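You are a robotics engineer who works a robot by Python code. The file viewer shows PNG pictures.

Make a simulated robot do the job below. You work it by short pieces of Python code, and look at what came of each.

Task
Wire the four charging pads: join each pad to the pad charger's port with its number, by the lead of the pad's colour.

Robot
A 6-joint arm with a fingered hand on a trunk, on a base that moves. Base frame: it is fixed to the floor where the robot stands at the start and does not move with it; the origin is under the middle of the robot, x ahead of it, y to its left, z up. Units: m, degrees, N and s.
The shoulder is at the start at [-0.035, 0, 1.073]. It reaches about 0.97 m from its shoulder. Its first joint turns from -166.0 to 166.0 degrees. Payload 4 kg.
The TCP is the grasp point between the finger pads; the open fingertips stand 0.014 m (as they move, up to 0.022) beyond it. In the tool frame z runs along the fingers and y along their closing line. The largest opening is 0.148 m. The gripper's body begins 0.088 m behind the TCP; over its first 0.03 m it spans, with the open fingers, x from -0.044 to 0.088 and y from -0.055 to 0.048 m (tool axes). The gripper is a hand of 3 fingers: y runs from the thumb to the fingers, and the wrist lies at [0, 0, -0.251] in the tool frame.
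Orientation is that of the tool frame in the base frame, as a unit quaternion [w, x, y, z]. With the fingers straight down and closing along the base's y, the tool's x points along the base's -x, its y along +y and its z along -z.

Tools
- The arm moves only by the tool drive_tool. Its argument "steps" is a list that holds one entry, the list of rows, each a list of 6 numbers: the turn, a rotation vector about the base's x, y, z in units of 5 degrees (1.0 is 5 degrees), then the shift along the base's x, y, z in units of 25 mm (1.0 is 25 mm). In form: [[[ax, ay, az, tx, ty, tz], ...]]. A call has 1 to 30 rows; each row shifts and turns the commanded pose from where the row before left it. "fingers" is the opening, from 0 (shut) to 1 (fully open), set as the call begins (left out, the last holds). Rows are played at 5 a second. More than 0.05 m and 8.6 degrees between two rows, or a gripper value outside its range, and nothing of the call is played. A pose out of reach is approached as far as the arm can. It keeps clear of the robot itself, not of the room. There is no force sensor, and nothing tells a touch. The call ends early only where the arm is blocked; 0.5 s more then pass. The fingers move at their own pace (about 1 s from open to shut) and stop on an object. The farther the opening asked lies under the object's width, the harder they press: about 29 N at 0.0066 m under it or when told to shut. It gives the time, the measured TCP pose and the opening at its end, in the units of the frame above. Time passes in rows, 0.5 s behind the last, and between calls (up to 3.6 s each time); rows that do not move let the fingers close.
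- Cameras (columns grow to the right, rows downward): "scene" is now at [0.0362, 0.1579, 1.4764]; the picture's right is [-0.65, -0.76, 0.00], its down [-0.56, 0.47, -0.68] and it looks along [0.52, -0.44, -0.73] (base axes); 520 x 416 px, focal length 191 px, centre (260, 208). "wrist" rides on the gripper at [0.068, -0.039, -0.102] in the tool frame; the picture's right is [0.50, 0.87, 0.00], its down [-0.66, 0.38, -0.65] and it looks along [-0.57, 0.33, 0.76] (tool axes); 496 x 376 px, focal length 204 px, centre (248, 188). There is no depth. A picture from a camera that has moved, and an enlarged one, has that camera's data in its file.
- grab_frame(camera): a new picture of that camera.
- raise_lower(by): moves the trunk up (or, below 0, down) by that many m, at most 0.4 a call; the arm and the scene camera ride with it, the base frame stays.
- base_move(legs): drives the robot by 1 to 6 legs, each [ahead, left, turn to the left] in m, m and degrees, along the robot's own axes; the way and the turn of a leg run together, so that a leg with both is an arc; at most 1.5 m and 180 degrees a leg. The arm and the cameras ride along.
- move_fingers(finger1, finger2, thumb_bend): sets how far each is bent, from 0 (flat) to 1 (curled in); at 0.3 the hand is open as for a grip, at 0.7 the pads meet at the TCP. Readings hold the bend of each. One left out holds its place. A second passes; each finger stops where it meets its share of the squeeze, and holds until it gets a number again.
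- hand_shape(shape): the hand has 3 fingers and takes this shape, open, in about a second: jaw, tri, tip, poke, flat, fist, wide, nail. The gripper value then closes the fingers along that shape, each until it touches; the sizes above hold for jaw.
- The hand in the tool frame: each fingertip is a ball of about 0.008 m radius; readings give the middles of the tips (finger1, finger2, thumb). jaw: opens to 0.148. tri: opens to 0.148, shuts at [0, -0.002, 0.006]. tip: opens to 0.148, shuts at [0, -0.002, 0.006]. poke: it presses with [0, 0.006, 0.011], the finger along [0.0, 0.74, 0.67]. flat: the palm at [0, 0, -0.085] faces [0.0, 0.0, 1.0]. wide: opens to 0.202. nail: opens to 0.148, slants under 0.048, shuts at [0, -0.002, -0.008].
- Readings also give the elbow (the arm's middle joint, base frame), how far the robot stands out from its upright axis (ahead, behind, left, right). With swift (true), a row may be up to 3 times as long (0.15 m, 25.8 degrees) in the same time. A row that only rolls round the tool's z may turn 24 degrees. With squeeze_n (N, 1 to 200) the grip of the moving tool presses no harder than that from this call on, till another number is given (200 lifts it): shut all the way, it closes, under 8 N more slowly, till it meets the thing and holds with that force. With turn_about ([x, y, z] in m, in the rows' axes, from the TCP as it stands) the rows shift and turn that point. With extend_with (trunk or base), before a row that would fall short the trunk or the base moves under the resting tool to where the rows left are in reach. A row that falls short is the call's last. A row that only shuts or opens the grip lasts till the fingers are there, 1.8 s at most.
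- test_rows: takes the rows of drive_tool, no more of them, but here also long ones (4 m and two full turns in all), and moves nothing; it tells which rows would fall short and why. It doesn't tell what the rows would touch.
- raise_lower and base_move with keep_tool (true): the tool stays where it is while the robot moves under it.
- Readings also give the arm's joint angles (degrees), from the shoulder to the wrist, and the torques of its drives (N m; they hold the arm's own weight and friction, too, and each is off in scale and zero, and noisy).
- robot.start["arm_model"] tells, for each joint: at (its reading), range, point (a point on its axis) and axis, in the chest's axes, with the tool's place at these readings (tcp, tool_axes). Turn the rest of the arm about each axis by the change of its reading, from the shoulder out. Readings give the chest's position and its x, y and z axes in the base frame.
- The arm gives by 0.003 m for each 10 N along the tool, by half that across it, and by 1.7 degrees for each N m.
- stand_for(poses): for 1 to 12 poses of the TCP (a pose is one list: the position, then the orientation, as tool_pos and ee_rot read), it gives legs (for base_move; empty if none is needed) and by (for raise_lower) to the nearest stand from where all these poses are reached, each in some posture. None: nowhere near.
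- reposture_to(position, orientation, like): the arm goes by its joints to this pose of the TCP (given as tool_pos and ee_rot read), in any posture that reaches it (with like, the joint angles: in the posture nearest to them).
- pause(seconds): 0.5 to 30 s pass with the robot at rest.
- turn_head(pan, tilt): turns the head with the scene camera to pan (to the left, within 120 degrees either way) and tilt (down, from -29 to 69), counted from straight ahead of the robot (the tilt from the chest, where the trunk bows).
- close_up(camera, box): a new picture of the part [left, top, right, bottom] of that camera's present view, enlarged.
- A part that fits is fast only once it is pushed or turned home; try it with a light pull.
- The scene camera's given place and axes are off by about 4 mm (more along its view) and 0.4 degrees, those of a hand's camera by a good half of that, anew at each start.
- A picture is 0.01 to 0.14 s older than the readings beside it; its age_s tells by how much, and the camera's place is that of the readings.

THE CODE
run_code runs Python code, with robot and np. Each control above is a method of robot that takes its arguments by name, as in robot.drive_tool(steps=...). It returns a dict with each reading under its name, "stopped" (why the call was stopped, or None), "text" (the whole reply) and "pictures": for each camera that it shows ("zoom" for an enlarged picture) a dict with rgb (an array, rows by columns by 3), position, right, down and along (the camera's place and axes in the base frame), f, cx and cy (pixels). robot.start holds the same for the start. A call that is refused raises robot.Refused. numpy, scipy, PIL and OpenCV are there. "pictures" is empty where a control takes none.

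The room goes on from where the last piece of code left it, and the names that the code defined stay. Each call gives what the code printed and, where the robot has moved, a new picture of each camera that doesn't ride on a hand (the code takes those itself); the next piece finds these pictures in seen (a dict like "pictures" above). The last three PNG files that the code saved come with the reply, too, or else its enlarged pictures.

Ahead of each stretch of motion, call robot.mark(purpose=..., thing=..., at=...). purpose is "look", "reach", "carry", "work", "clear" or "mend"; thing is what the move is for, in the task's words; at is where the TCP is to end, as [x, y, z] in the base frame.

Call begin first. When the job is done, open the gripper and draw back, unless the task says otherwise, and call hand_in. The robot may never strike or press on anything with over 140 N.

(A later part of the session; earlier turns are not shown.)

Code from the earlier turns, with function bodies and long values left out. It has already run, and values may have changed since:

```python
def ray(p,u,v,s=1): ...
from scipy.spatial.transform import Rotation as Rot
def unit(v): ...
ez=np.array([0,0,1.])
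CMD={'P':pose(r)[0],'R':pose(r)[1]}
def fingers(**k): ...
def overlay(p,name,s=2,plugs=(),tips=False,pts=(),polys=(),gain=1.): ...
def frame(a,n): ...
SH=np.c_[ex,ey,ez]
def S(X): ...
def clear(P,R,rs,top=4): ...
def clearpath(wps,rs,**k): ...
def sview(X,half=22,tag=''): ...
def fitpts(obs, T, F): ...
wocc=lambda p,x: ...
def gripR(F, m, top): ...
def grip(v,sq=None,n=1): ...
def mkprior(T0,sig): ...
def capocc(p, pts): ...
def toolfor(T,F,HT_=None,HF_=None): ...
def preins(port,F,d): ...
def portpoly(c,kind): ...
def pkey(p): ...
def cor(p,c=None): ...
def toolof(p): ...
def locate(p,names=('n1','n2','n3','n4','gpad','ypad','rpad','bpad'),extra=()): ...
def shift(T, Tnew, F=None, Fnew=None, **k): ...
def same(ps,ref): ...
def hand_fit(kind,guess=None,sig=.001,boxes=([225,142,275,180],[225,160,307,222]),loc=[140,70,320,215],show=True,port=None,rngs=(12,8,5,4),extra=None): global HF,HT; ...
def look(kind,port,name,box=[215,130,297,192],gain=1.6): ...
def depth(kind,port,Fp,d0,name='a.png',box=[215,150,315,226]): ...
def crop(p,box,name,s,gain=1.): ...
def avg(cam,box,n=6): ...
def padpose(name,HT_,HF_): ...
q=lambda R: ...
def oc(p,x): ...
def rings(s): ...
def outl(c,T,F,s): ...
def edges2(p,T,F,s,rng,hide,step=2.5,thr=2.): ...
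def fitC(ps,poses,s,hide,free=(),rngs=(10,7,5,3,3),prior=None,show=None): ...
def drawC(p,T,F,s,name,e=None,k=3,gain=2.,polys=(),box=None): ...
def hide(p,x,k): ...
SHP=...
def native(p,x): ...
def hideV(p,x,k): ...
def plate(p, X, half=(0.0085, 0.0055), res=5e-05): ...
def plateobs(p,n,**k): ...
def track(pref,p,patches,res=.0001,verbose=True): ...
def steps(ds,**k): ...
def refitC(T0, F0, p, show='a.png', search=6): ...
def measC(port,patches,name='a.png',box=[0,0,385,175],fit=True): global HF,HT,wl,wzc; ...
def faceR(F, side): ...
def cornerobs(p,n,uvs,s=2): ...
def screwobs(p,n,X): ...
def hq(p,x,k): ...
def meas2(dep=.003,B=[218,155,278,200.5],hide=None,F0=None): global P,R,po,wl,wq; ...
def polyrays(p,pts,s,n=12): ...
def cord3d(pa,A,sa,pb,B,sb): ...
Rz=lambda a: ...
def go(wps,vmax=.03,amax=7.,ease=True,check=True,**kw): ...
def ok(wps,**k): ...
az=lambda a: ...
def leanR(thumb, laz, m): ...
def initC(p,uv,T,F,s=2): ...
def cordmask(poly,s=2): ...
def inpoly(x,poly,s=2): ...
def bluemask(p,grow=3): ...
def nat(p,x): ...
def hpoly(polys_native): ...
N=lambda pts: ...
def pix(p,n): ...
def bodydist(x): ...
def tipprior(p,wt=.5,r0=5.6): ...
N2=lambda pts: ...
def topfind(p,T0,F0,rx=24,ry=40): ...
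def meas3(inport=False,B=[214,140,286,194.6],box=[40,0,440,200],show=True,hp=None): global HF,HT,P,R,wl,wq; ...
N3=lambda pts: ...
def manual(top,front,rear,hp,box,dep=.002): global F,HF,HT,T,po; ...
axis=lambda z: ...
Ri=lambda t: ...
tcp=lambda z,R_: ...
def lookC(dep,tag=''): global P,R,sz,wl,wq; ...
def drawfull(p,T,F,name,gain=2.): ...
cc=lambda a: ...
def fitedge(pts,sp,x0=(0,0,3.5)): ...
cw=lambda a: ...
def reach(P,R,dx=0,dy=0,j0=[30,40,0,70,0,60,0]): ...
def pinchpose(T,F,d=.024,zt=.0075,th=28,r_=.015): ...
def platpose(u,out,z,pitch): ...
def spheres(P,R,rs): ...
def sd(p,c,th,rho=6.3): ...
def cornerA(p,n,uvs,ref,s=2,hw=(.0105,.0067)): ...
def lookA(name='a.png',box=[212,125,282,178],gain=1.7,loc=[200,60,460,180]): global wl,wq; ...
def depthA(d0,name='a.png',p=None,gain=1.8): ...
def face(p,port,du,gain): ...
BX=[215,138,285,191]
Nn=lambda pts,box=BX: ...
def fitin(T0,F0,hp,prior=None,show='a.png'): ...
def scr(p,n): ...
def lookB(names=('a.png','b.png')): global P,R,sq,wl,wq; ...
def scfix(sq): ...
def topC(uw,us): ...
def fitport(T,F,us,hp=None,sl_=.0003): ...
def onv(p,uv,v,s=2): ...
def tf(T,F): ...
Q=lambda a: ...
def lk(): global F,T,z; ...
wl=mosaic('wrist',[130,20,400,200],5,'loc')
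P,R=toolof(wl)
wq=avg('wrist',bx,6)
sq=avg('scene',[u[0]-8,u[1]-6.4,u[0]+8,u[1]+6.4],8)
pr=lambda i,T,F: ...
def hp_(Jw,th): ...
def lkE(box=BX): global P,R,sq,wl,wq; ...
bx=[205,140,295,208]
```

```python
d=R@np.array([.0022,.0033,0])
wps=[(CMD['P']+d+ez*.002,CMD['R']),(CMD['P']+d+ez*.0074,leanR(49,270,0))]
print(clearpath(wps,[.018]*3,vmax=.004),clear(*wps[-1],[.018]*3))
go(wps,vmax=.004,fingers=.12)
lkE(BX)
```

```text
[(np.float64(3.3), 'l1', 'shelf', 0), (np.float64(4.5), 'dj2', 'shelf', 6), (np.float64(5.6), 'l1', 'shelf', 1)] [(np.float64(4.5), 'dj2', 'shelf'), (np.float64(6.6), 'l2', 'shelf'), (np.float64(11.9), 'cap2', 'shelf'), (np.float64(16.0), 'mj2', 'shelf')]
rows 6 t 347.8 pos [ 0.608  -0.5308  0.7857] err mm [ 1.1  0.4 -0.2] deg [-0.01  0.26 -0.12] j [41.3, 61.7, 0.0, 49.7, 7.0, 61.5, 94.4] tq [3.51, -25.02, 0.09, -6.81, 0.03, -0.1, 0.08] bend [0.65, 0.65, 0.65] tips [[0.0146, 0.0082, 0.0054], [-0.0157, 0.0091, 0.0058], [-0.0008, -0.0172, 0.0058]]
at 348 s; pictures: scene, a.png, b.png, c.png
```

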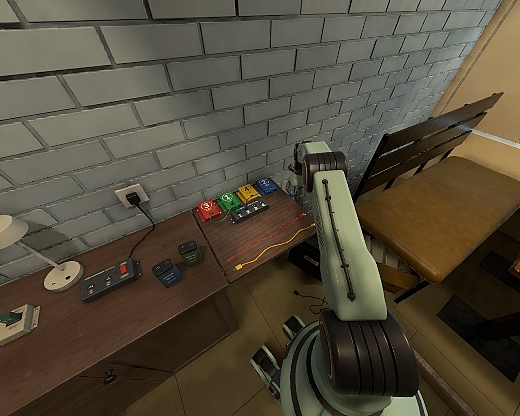

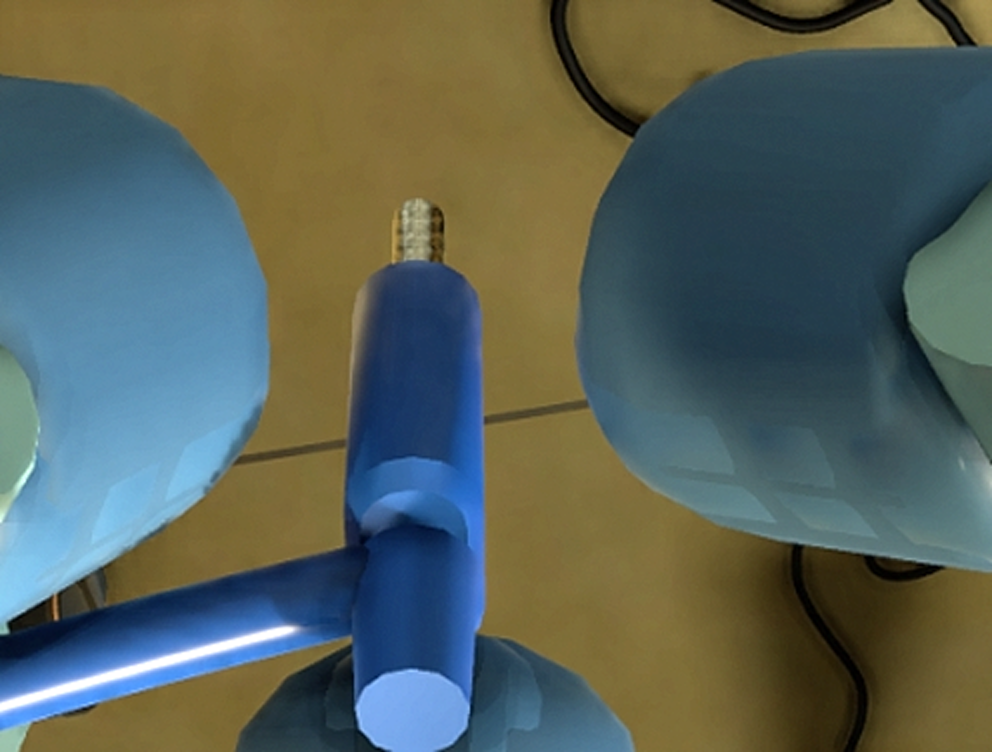

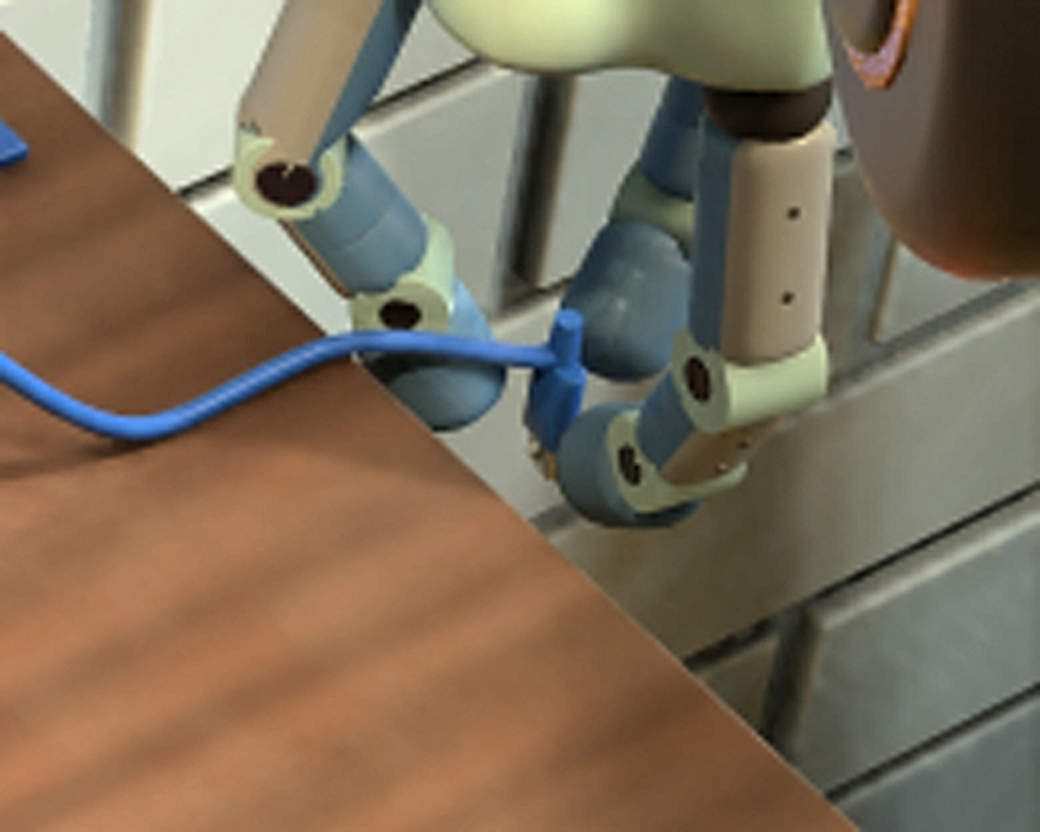

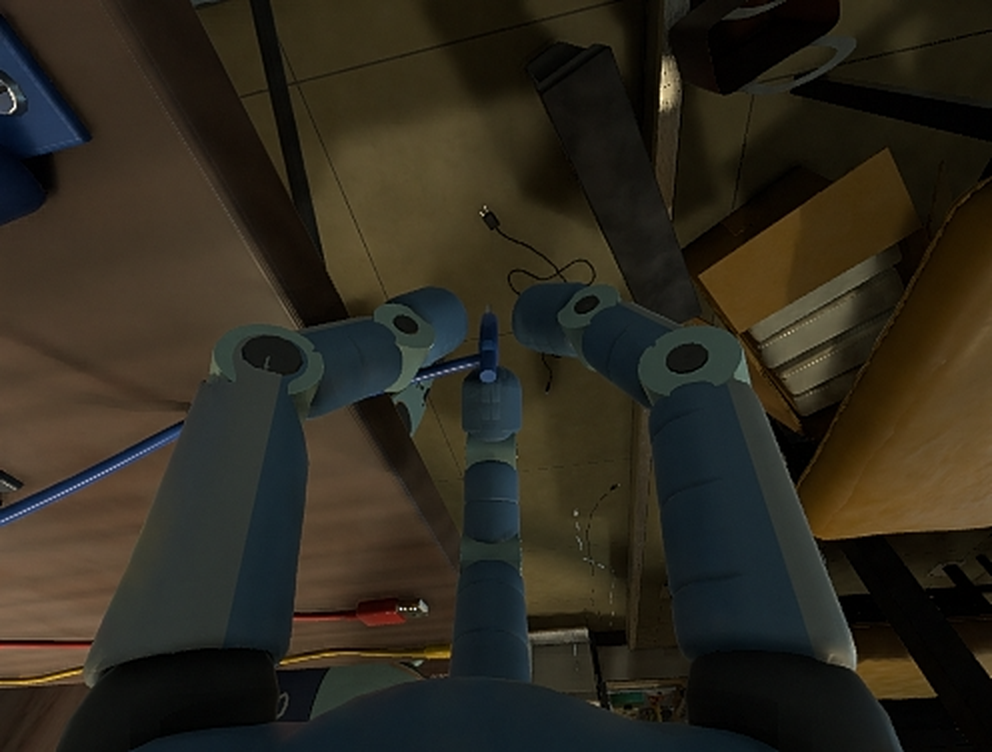

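```python
lkE(BX)
F0=frame(-ez,az(259));T0=initC(wq,(413,710),P+R@np.array([0,0,.0215]),F0)
hp=[Nn([(0,630),(365,535),(370,650),(0,740)])]
(po,),_=fitC([wq],[(T0,F0)],SHP,hpoly(hp),rngs=(12,8,5,3),show=['a.png']);T,F=po
Tt=T+unit(T-cor(wq)['position'])*.0025
print('raw HT',(R.T@(T-P)*1000).round(2),'corr',(R.T@(Tt-P)*1000).round(2),(R.T@F).round(3).tolist(),np.degrees(np.arctan2(S(F[:,0])[1],S(F[:,0])[0])),[(F.T@(P+R@t-Tt)*1000).round(1).tolist() for t in wl['tips']])
drawC(sq,Tt,F,SHP,'b.png',k=6,gain=2.2)
```

```text
med res 0.27 n 318 {}
raw HT [ 0.09 -1.34 22.73] corr [-1.08 -0.71 24.85] [[0.862, 0.507, 0.014], [-0.507, 0.862, -0.009], [-0.017, 0.001, 1.0]] -10.553685723006323 [[9.3, 15.6, -19.3], [-17.3, 1.0, -19.3], [8.9, -14.1, -18.9]]
at 348 s; pictures: c.png, a.png, b.png
```

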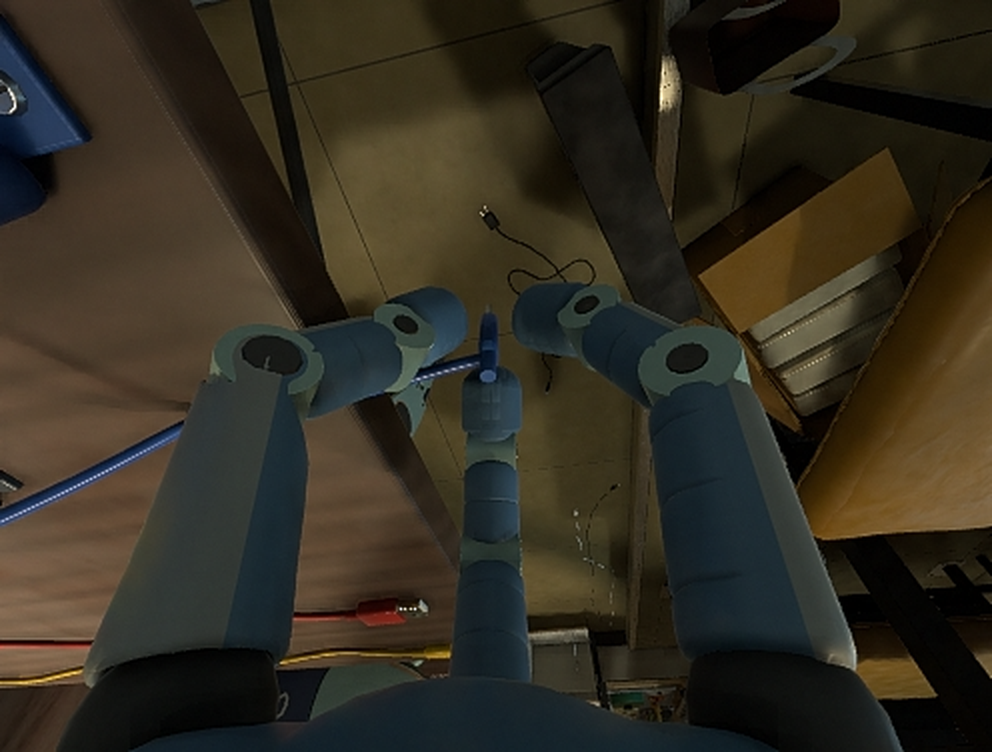

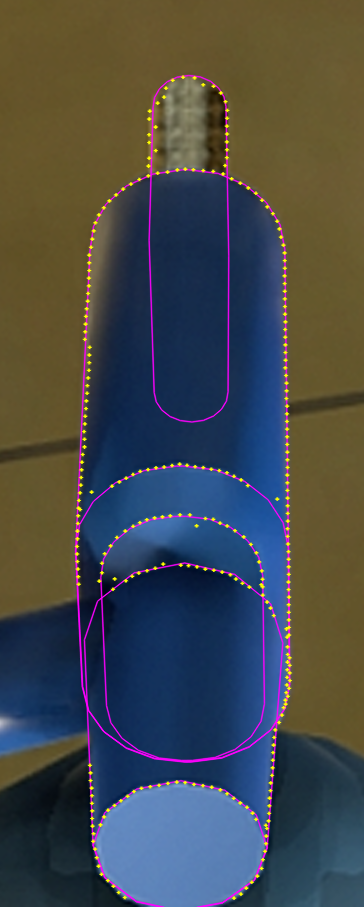

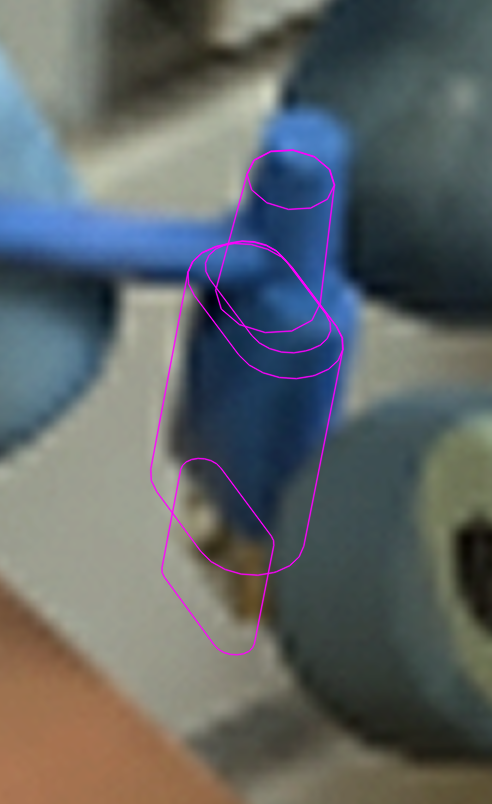

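```python
steps([-F[:,0]*.0028-F[:,1]*.0006-ez*.0011],squeeze_n=8)
fingers(finger1=.73,finger2=.693,thumb_bend=.73)
lkE(BX)
```

```text
None t 348.3 [0.6046, -0.5299, 0.7848] tq [3.78, -24.88, 0.22, -7.17, 0.02, -0.03, 0.01] tips [[0.0146, 0.0082, 0.0054], [-0.0157, 0.0091, 0.0058], [-0.0008, -0.0172, 0.0058]]
None t 349.5 pos [0.6048, -0.5299, 0.785] bend [0.68, 0.67, 0.7] tips [[0.0103, 0.0069, 0.0058], [-0.0105, 0.0059, 0.0075], [0.0001, -0.0082, 0.0057]]
at 350 s; pictures: scene, a.png, b.png, c.png
```

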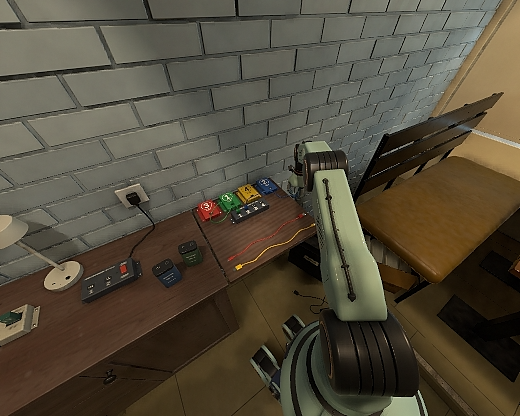

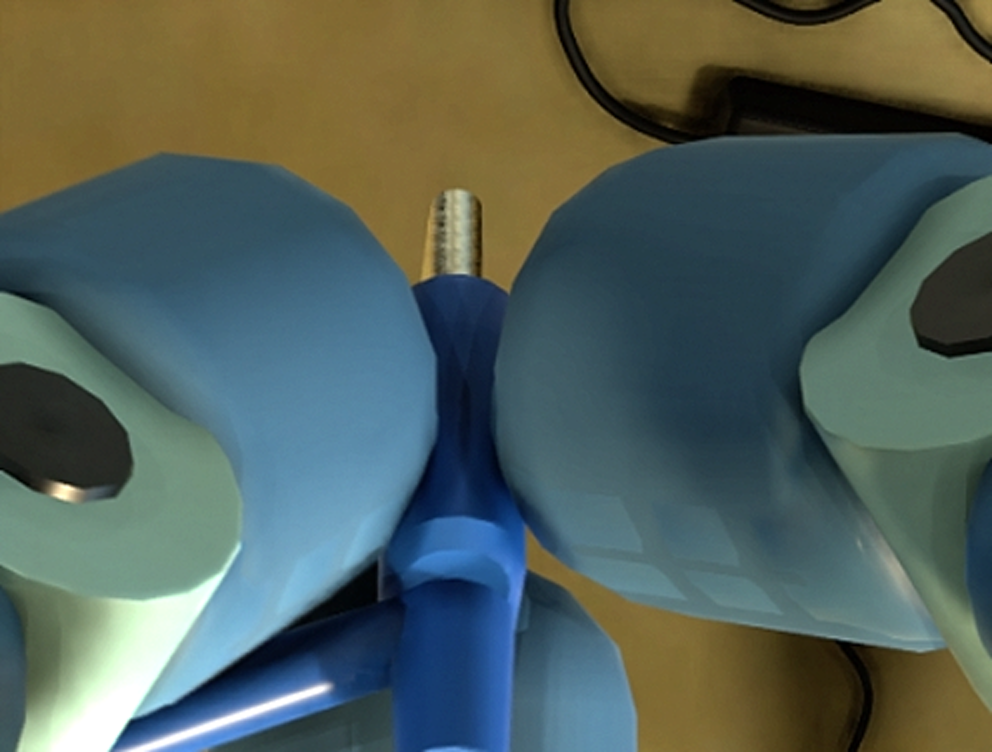

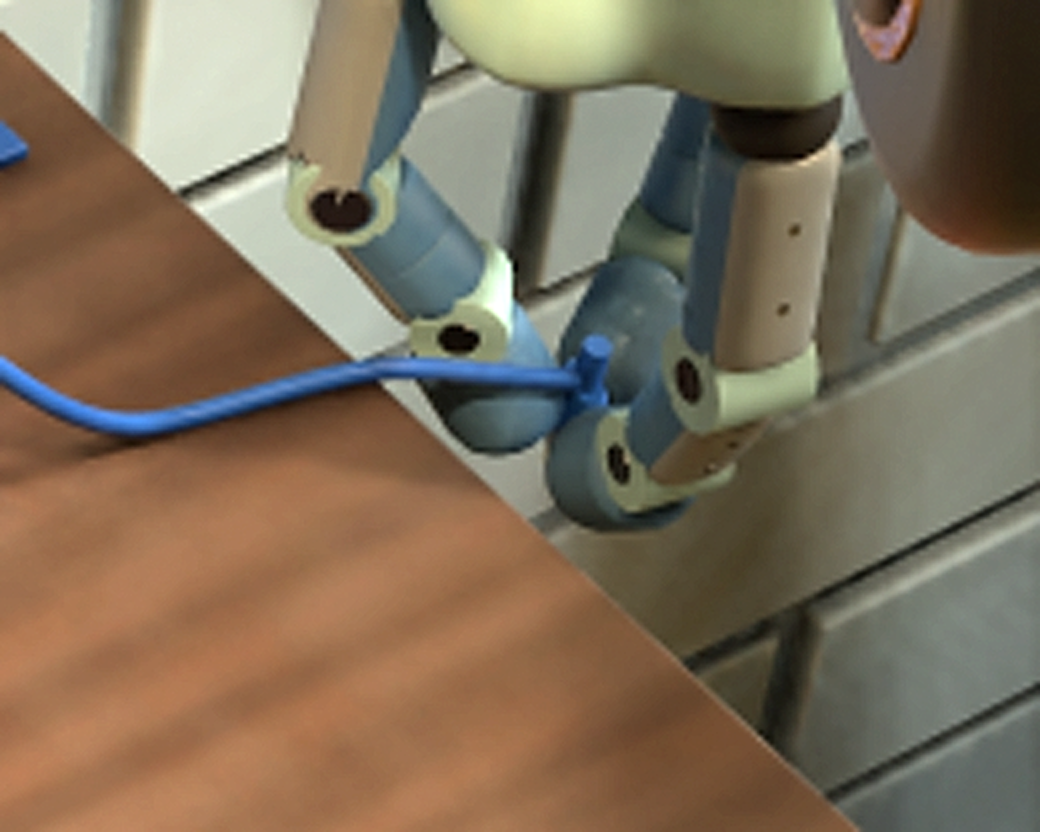

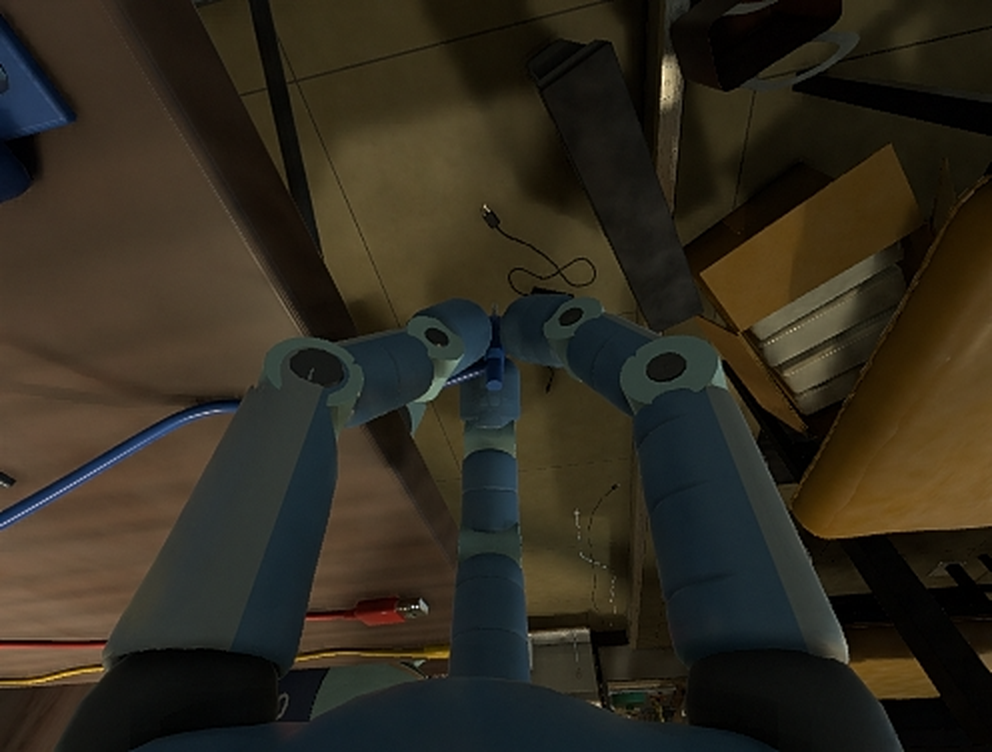

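```python
BX2=[210,140,290,200.6];lkE(BX2)
HPOLY=[Nn([(0,200),(165,148),(355,200),(420,285),(442,350),(442,420),(392,545),(402,600),(398,690),(240,752),(0,752)]),Nn([(992,125),(650,140),(548,205),(505,290),(488,380),(498,470),(528,530),(535,575),(520,640),(992,752)])]
for yw in (-8,0):
  F0=Rot.from_rotvec(R@np.array([.5,.866,0])*np.radians(8)).as_matrix()@frame(-ez,az(259+yw))
  T0=initC(wq,(455,660),P+R@np.array([0,0,.0215]),F0)
  (po,),_=fitC([wq],[(T0,F0)],SHP,hpoly(HPOLY),rngs=(14,10,7,5,3),show=['a.png']);T,F=po
  Tt=T+unit(T-cor(wq)['position'])*.0025
  print('raw HT',(R.T@(T-P)*1000).round(2),'corr',(R.T@(Tt-P)*1000).round(2),(R.T@F).round(3).tolist(),np.degrees(np.arctan2(S(F[:,0])[1],S(F[:,0])[0])),[(F.T@(P+R@t-Tt)*1000).round(1).tolist() for t in wl['tips']])
overlay(wq,'b.png',2,gain=2.5)
```

```text
med res 0.22 n 212 {}
raw HT [ 2.08 -0.71 21.5 ] corr [ 0.93 -0.07 23.63] [[0.898, 0.423, 0.12], [-0.416, 0.906, -0.082], [-0.144, 0.024, 0.989]] -16.197200926420173 [[8.1, 9.8, -17.1], [-10.4, 0.2, -17.8], [5.2, -8.2, -17.2]]
med res 0.21 n 212 {}
raw HT [ 2.08 -0.71 21.5 ] corr [ 0.94 -0.06 23.63] [[0.898, 0.424, 0.12], [-0.416, 0.906, -0.082], [-0.144, 0.024, 0.989]] -16.155078867643372 [[8.1, 9.8, -17.1], [-10.4, 0.2, -17.8], [5.2, -8.1, -17.2]]
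at 350 s; pictures: c.png, a.png, b.png
```

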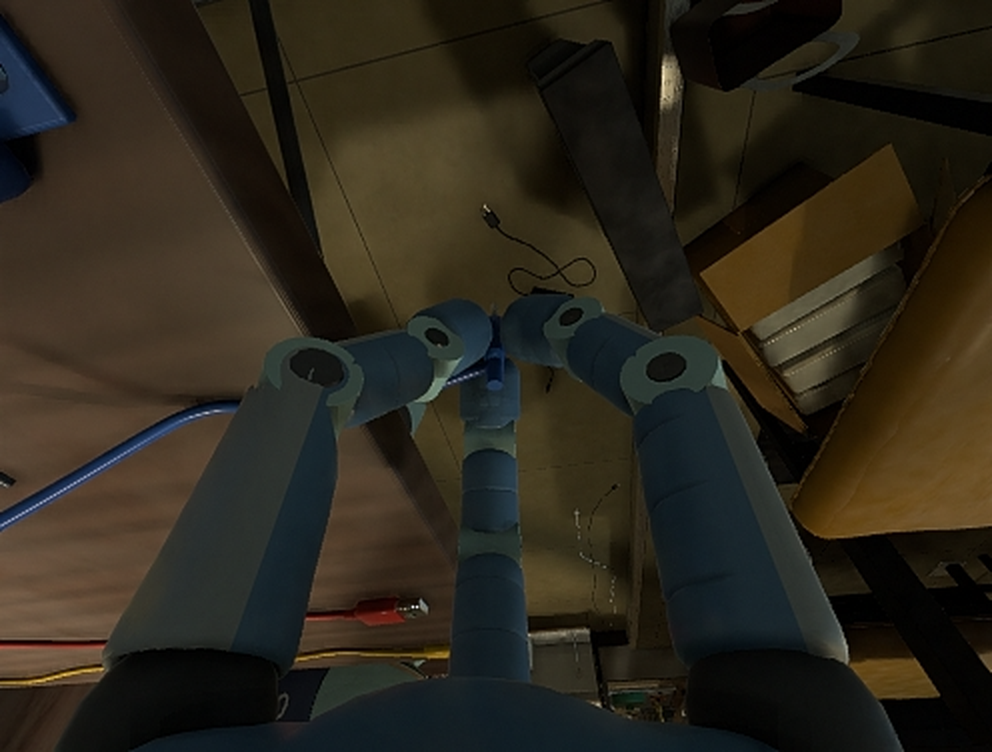

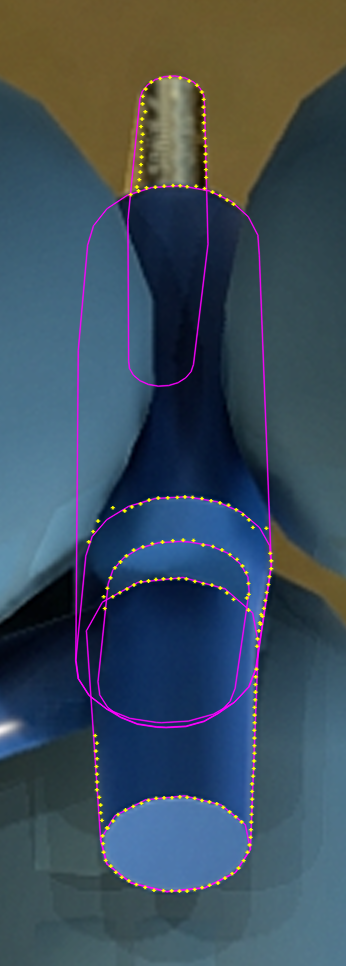

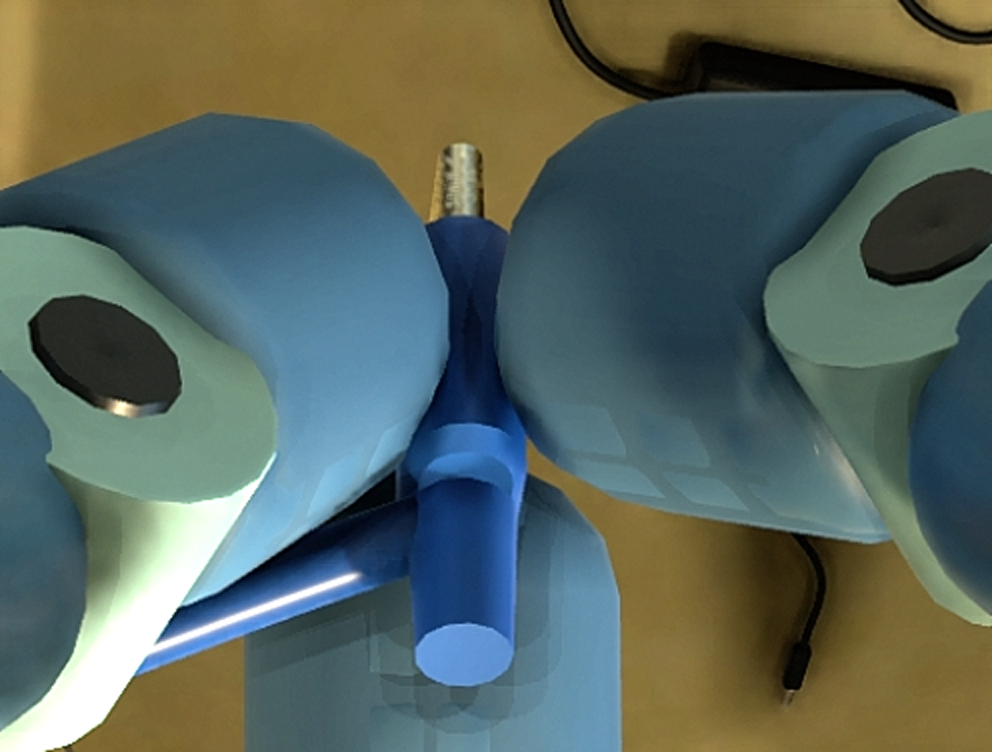

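```python
steps([ez*.002],squeeze_n=18)
fingers(finger1=.72,finger2=.69,thumb_bend=.72)
lkE(BX2)
def fitH(T,F,show='a.png',s=.0025):
    (po,),_=fitC([wq],[(T,F)],SHP,hpoly(HPOLY),rngs=(12,8,5,3),show=[show]);T,F=po
    Tt=T+unit(T-cor(wq)['position'])*s
    print('raw HT',(R.T@(T-P)*1000).round(2),'corr',(R.T@(Tt-P)*1000).round(2),(R.T@F).round(3).tolist(),'tips',[(F.T@(P+R@t-Tt)*1000).round(1).tolist() for t in wl['tips']]);return T,F,Tt
overlay(wq,'b.png',2,gain=2.5)
```

```text
None t 350.4 [0.6063, -0.5306, 0.7864] tq [3.53, -24.82, 0.29, -7.21, 0.02, -0.1, 0.01] tips [[0.0115, 0.0102, 0.0085], [-0.0083, 0.0083, 0.0055], [0.0003, 0.0001, 0.0009]]
None t 351.4 pos [0.6063, -0.5306, 0.7864] bend [0.67, 0.68, 0.71] tips [[0.0124, 0.0068, 0.0074], [-0.0103, 0.0066, 0.0068], [-0.0003, -0.0028, 0.0014]]
at 352 s; pictures: scene, a.png, c.png, b.png
```

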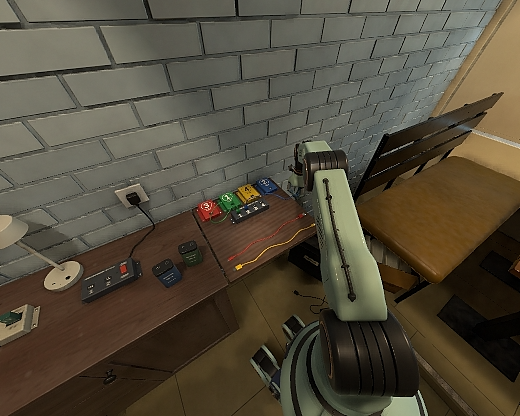

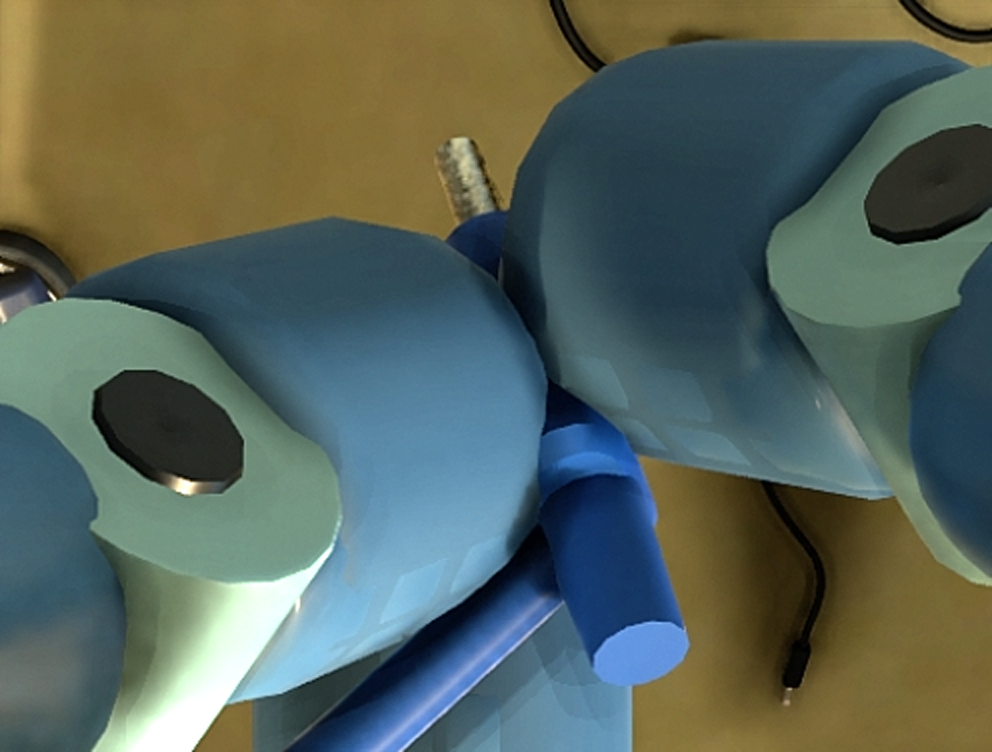

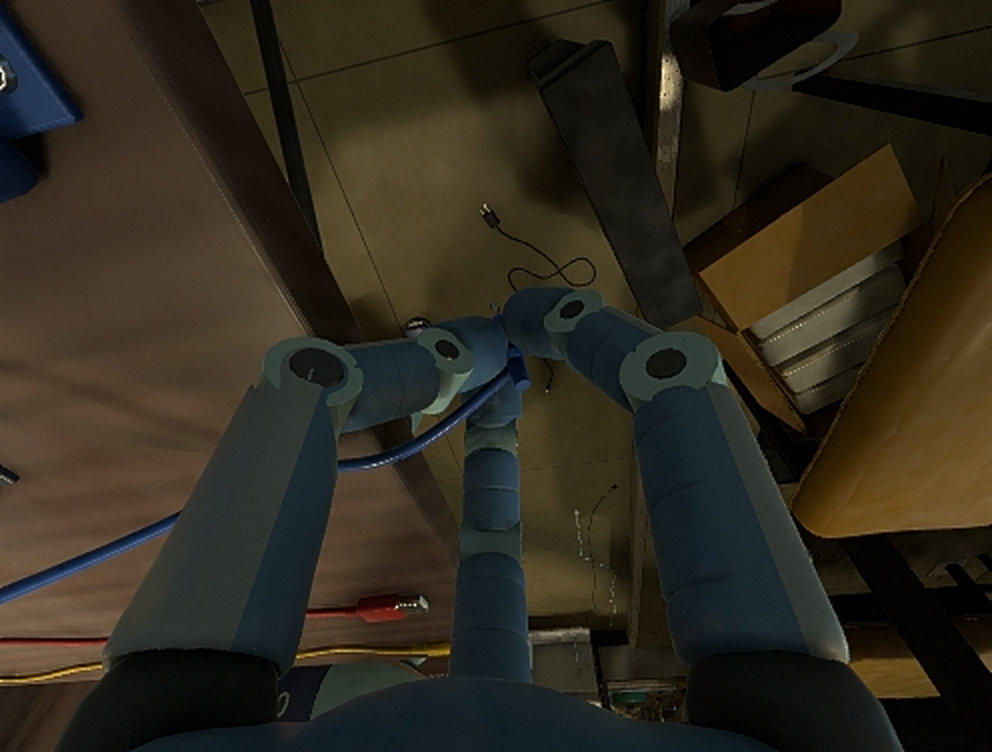

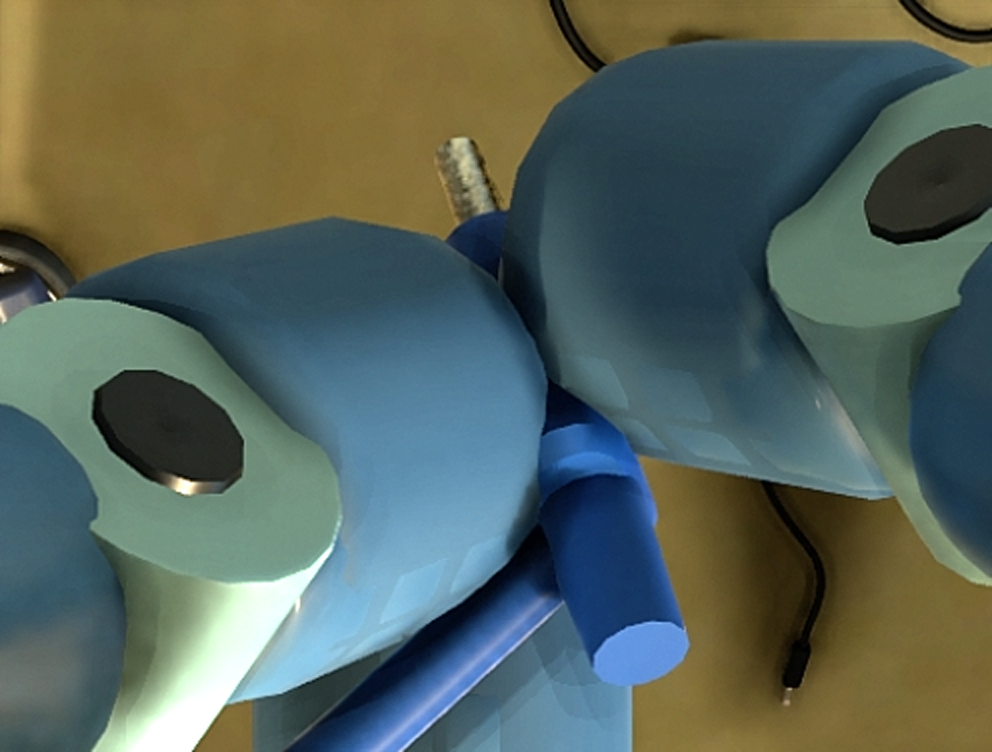

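```python
fingers(finger1=.705,finger2=.69,thumb_bend=.692)
lkE(BX2)
```

```text
None t 352.8 pos [0.6063, -0.5306, 0.7864] bend [0.65, 0.68, 0.72] tips [[0.0162, 0.005, 0.0078], [-0.0095, 0.0057, 0.0069], [0.0006, -0.0013, 0.0023]]
at 353 s; pictures: scene, a.png, b.png, c.png
```

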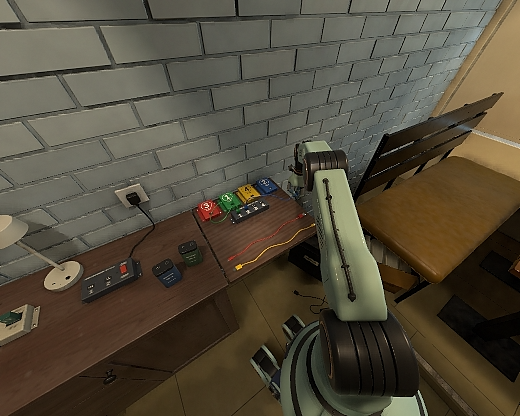

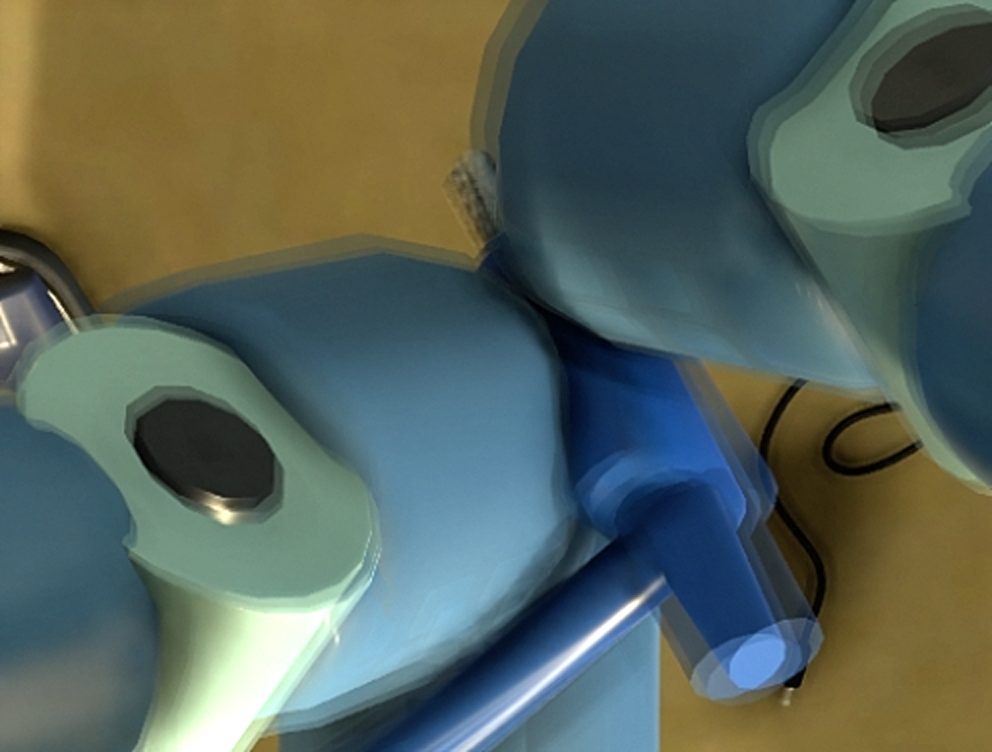

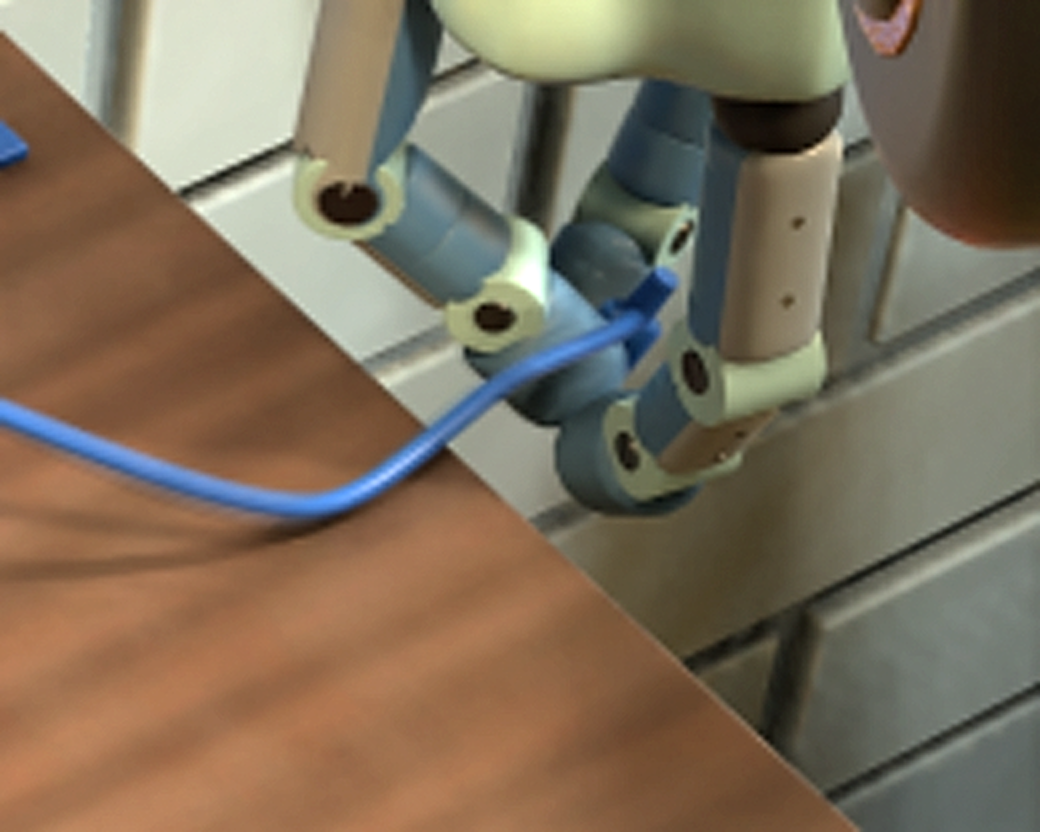

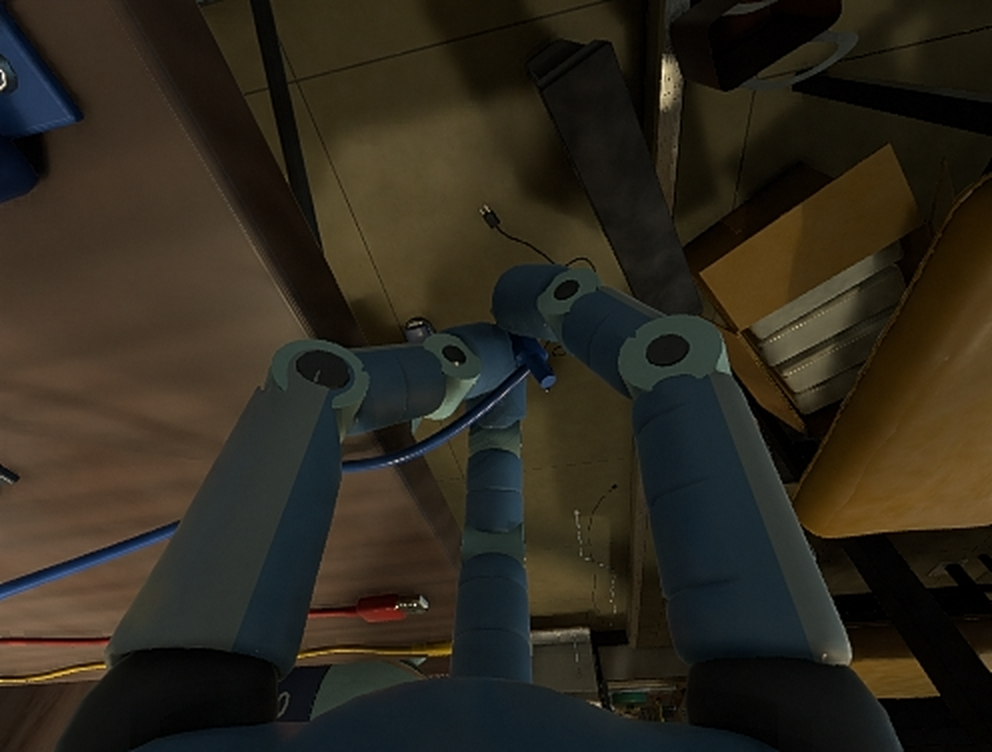

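```python
grip(.15,6,4)
lkE([195,125,305,208])
```

```text
None t 355.4 pos [0.6063, -0.5306, 0.7864] width 0.0199 bend [0.64, 0.64, 0.65] tips [[0.016, 0.0095, 0.0061], [-0.0172, 0.0097, 0.0058], [-0.0005, -0.0189, 0.0061]] tq [3.41, -24.74, -0.03, -7.27, 0.04, -0.14, -0.05]
at 355 s; pictures: scene, a.png, b.png, c.png
```

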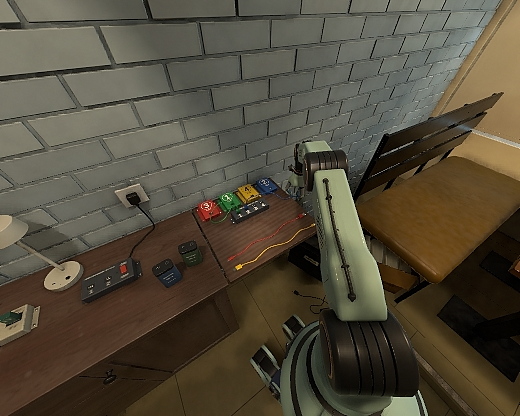

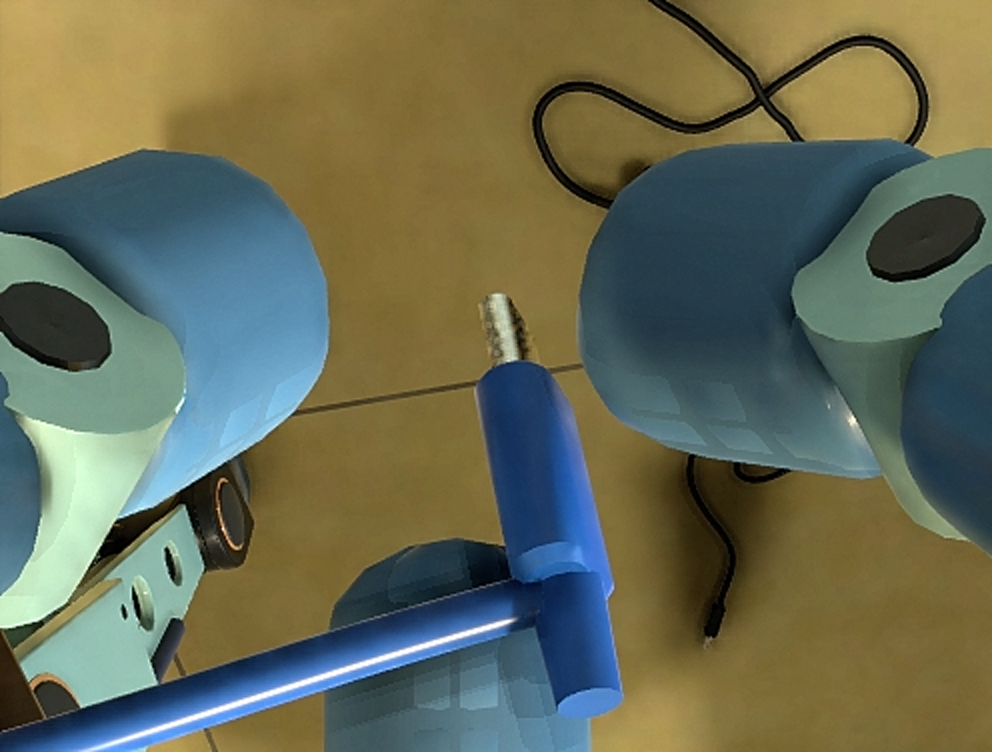

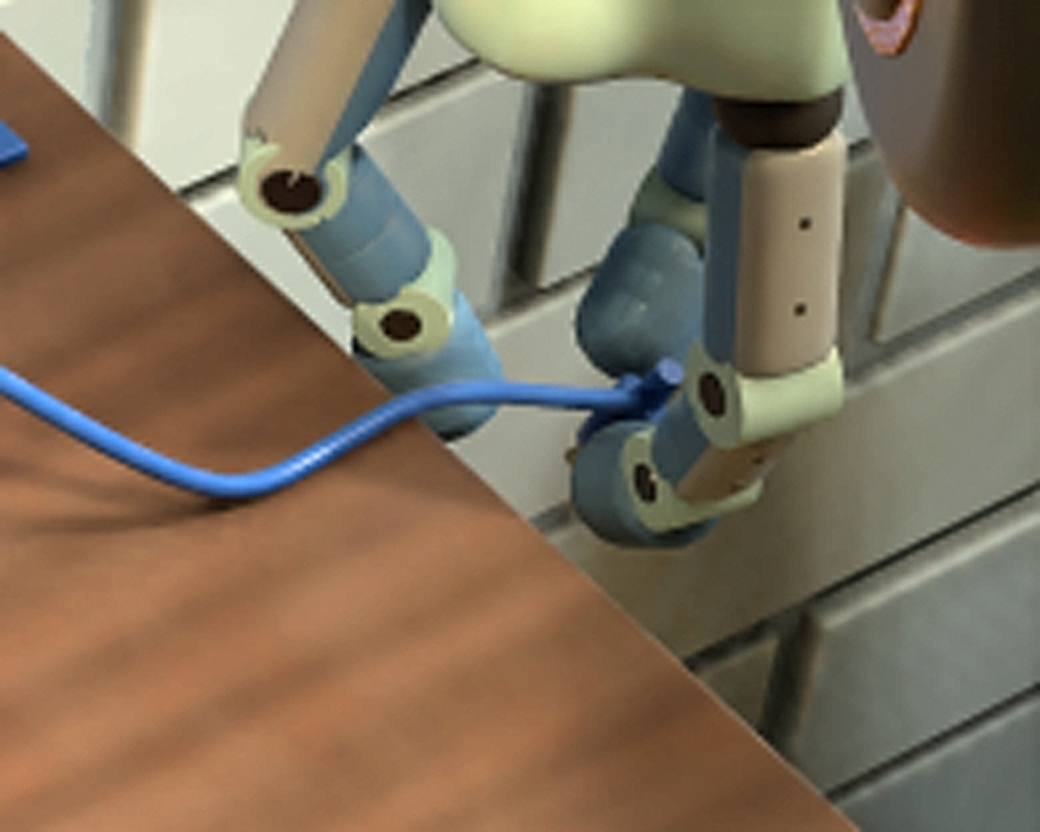

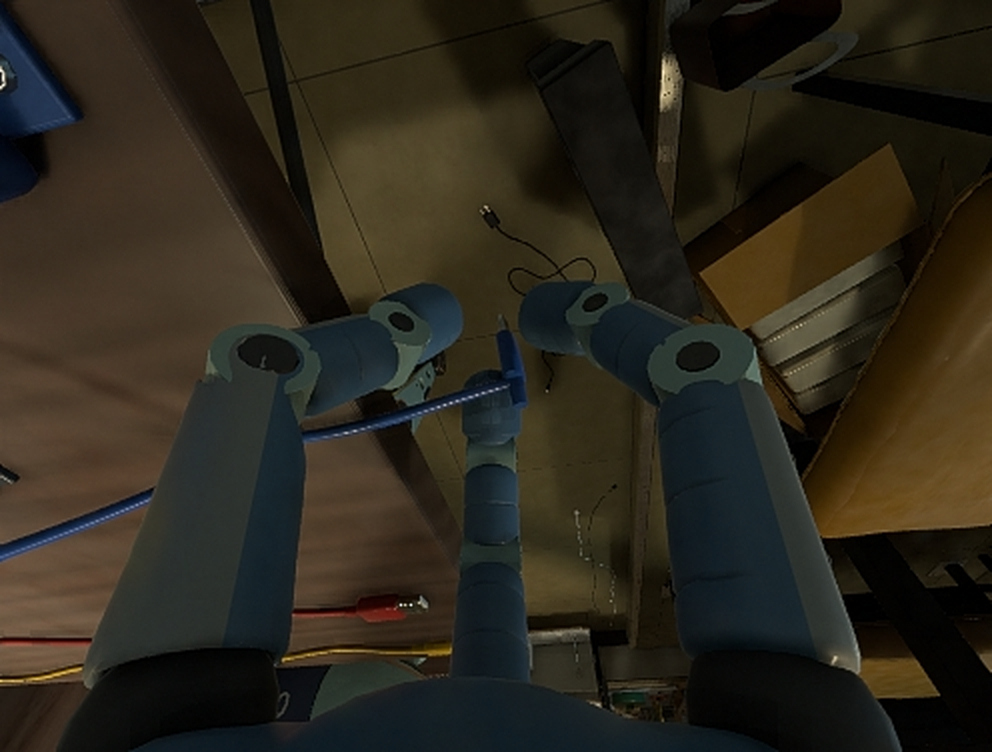

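```python
lkE([195,125,305,208])
```

```text
at 355 s; pictures: a.png, b.png, c.png
```

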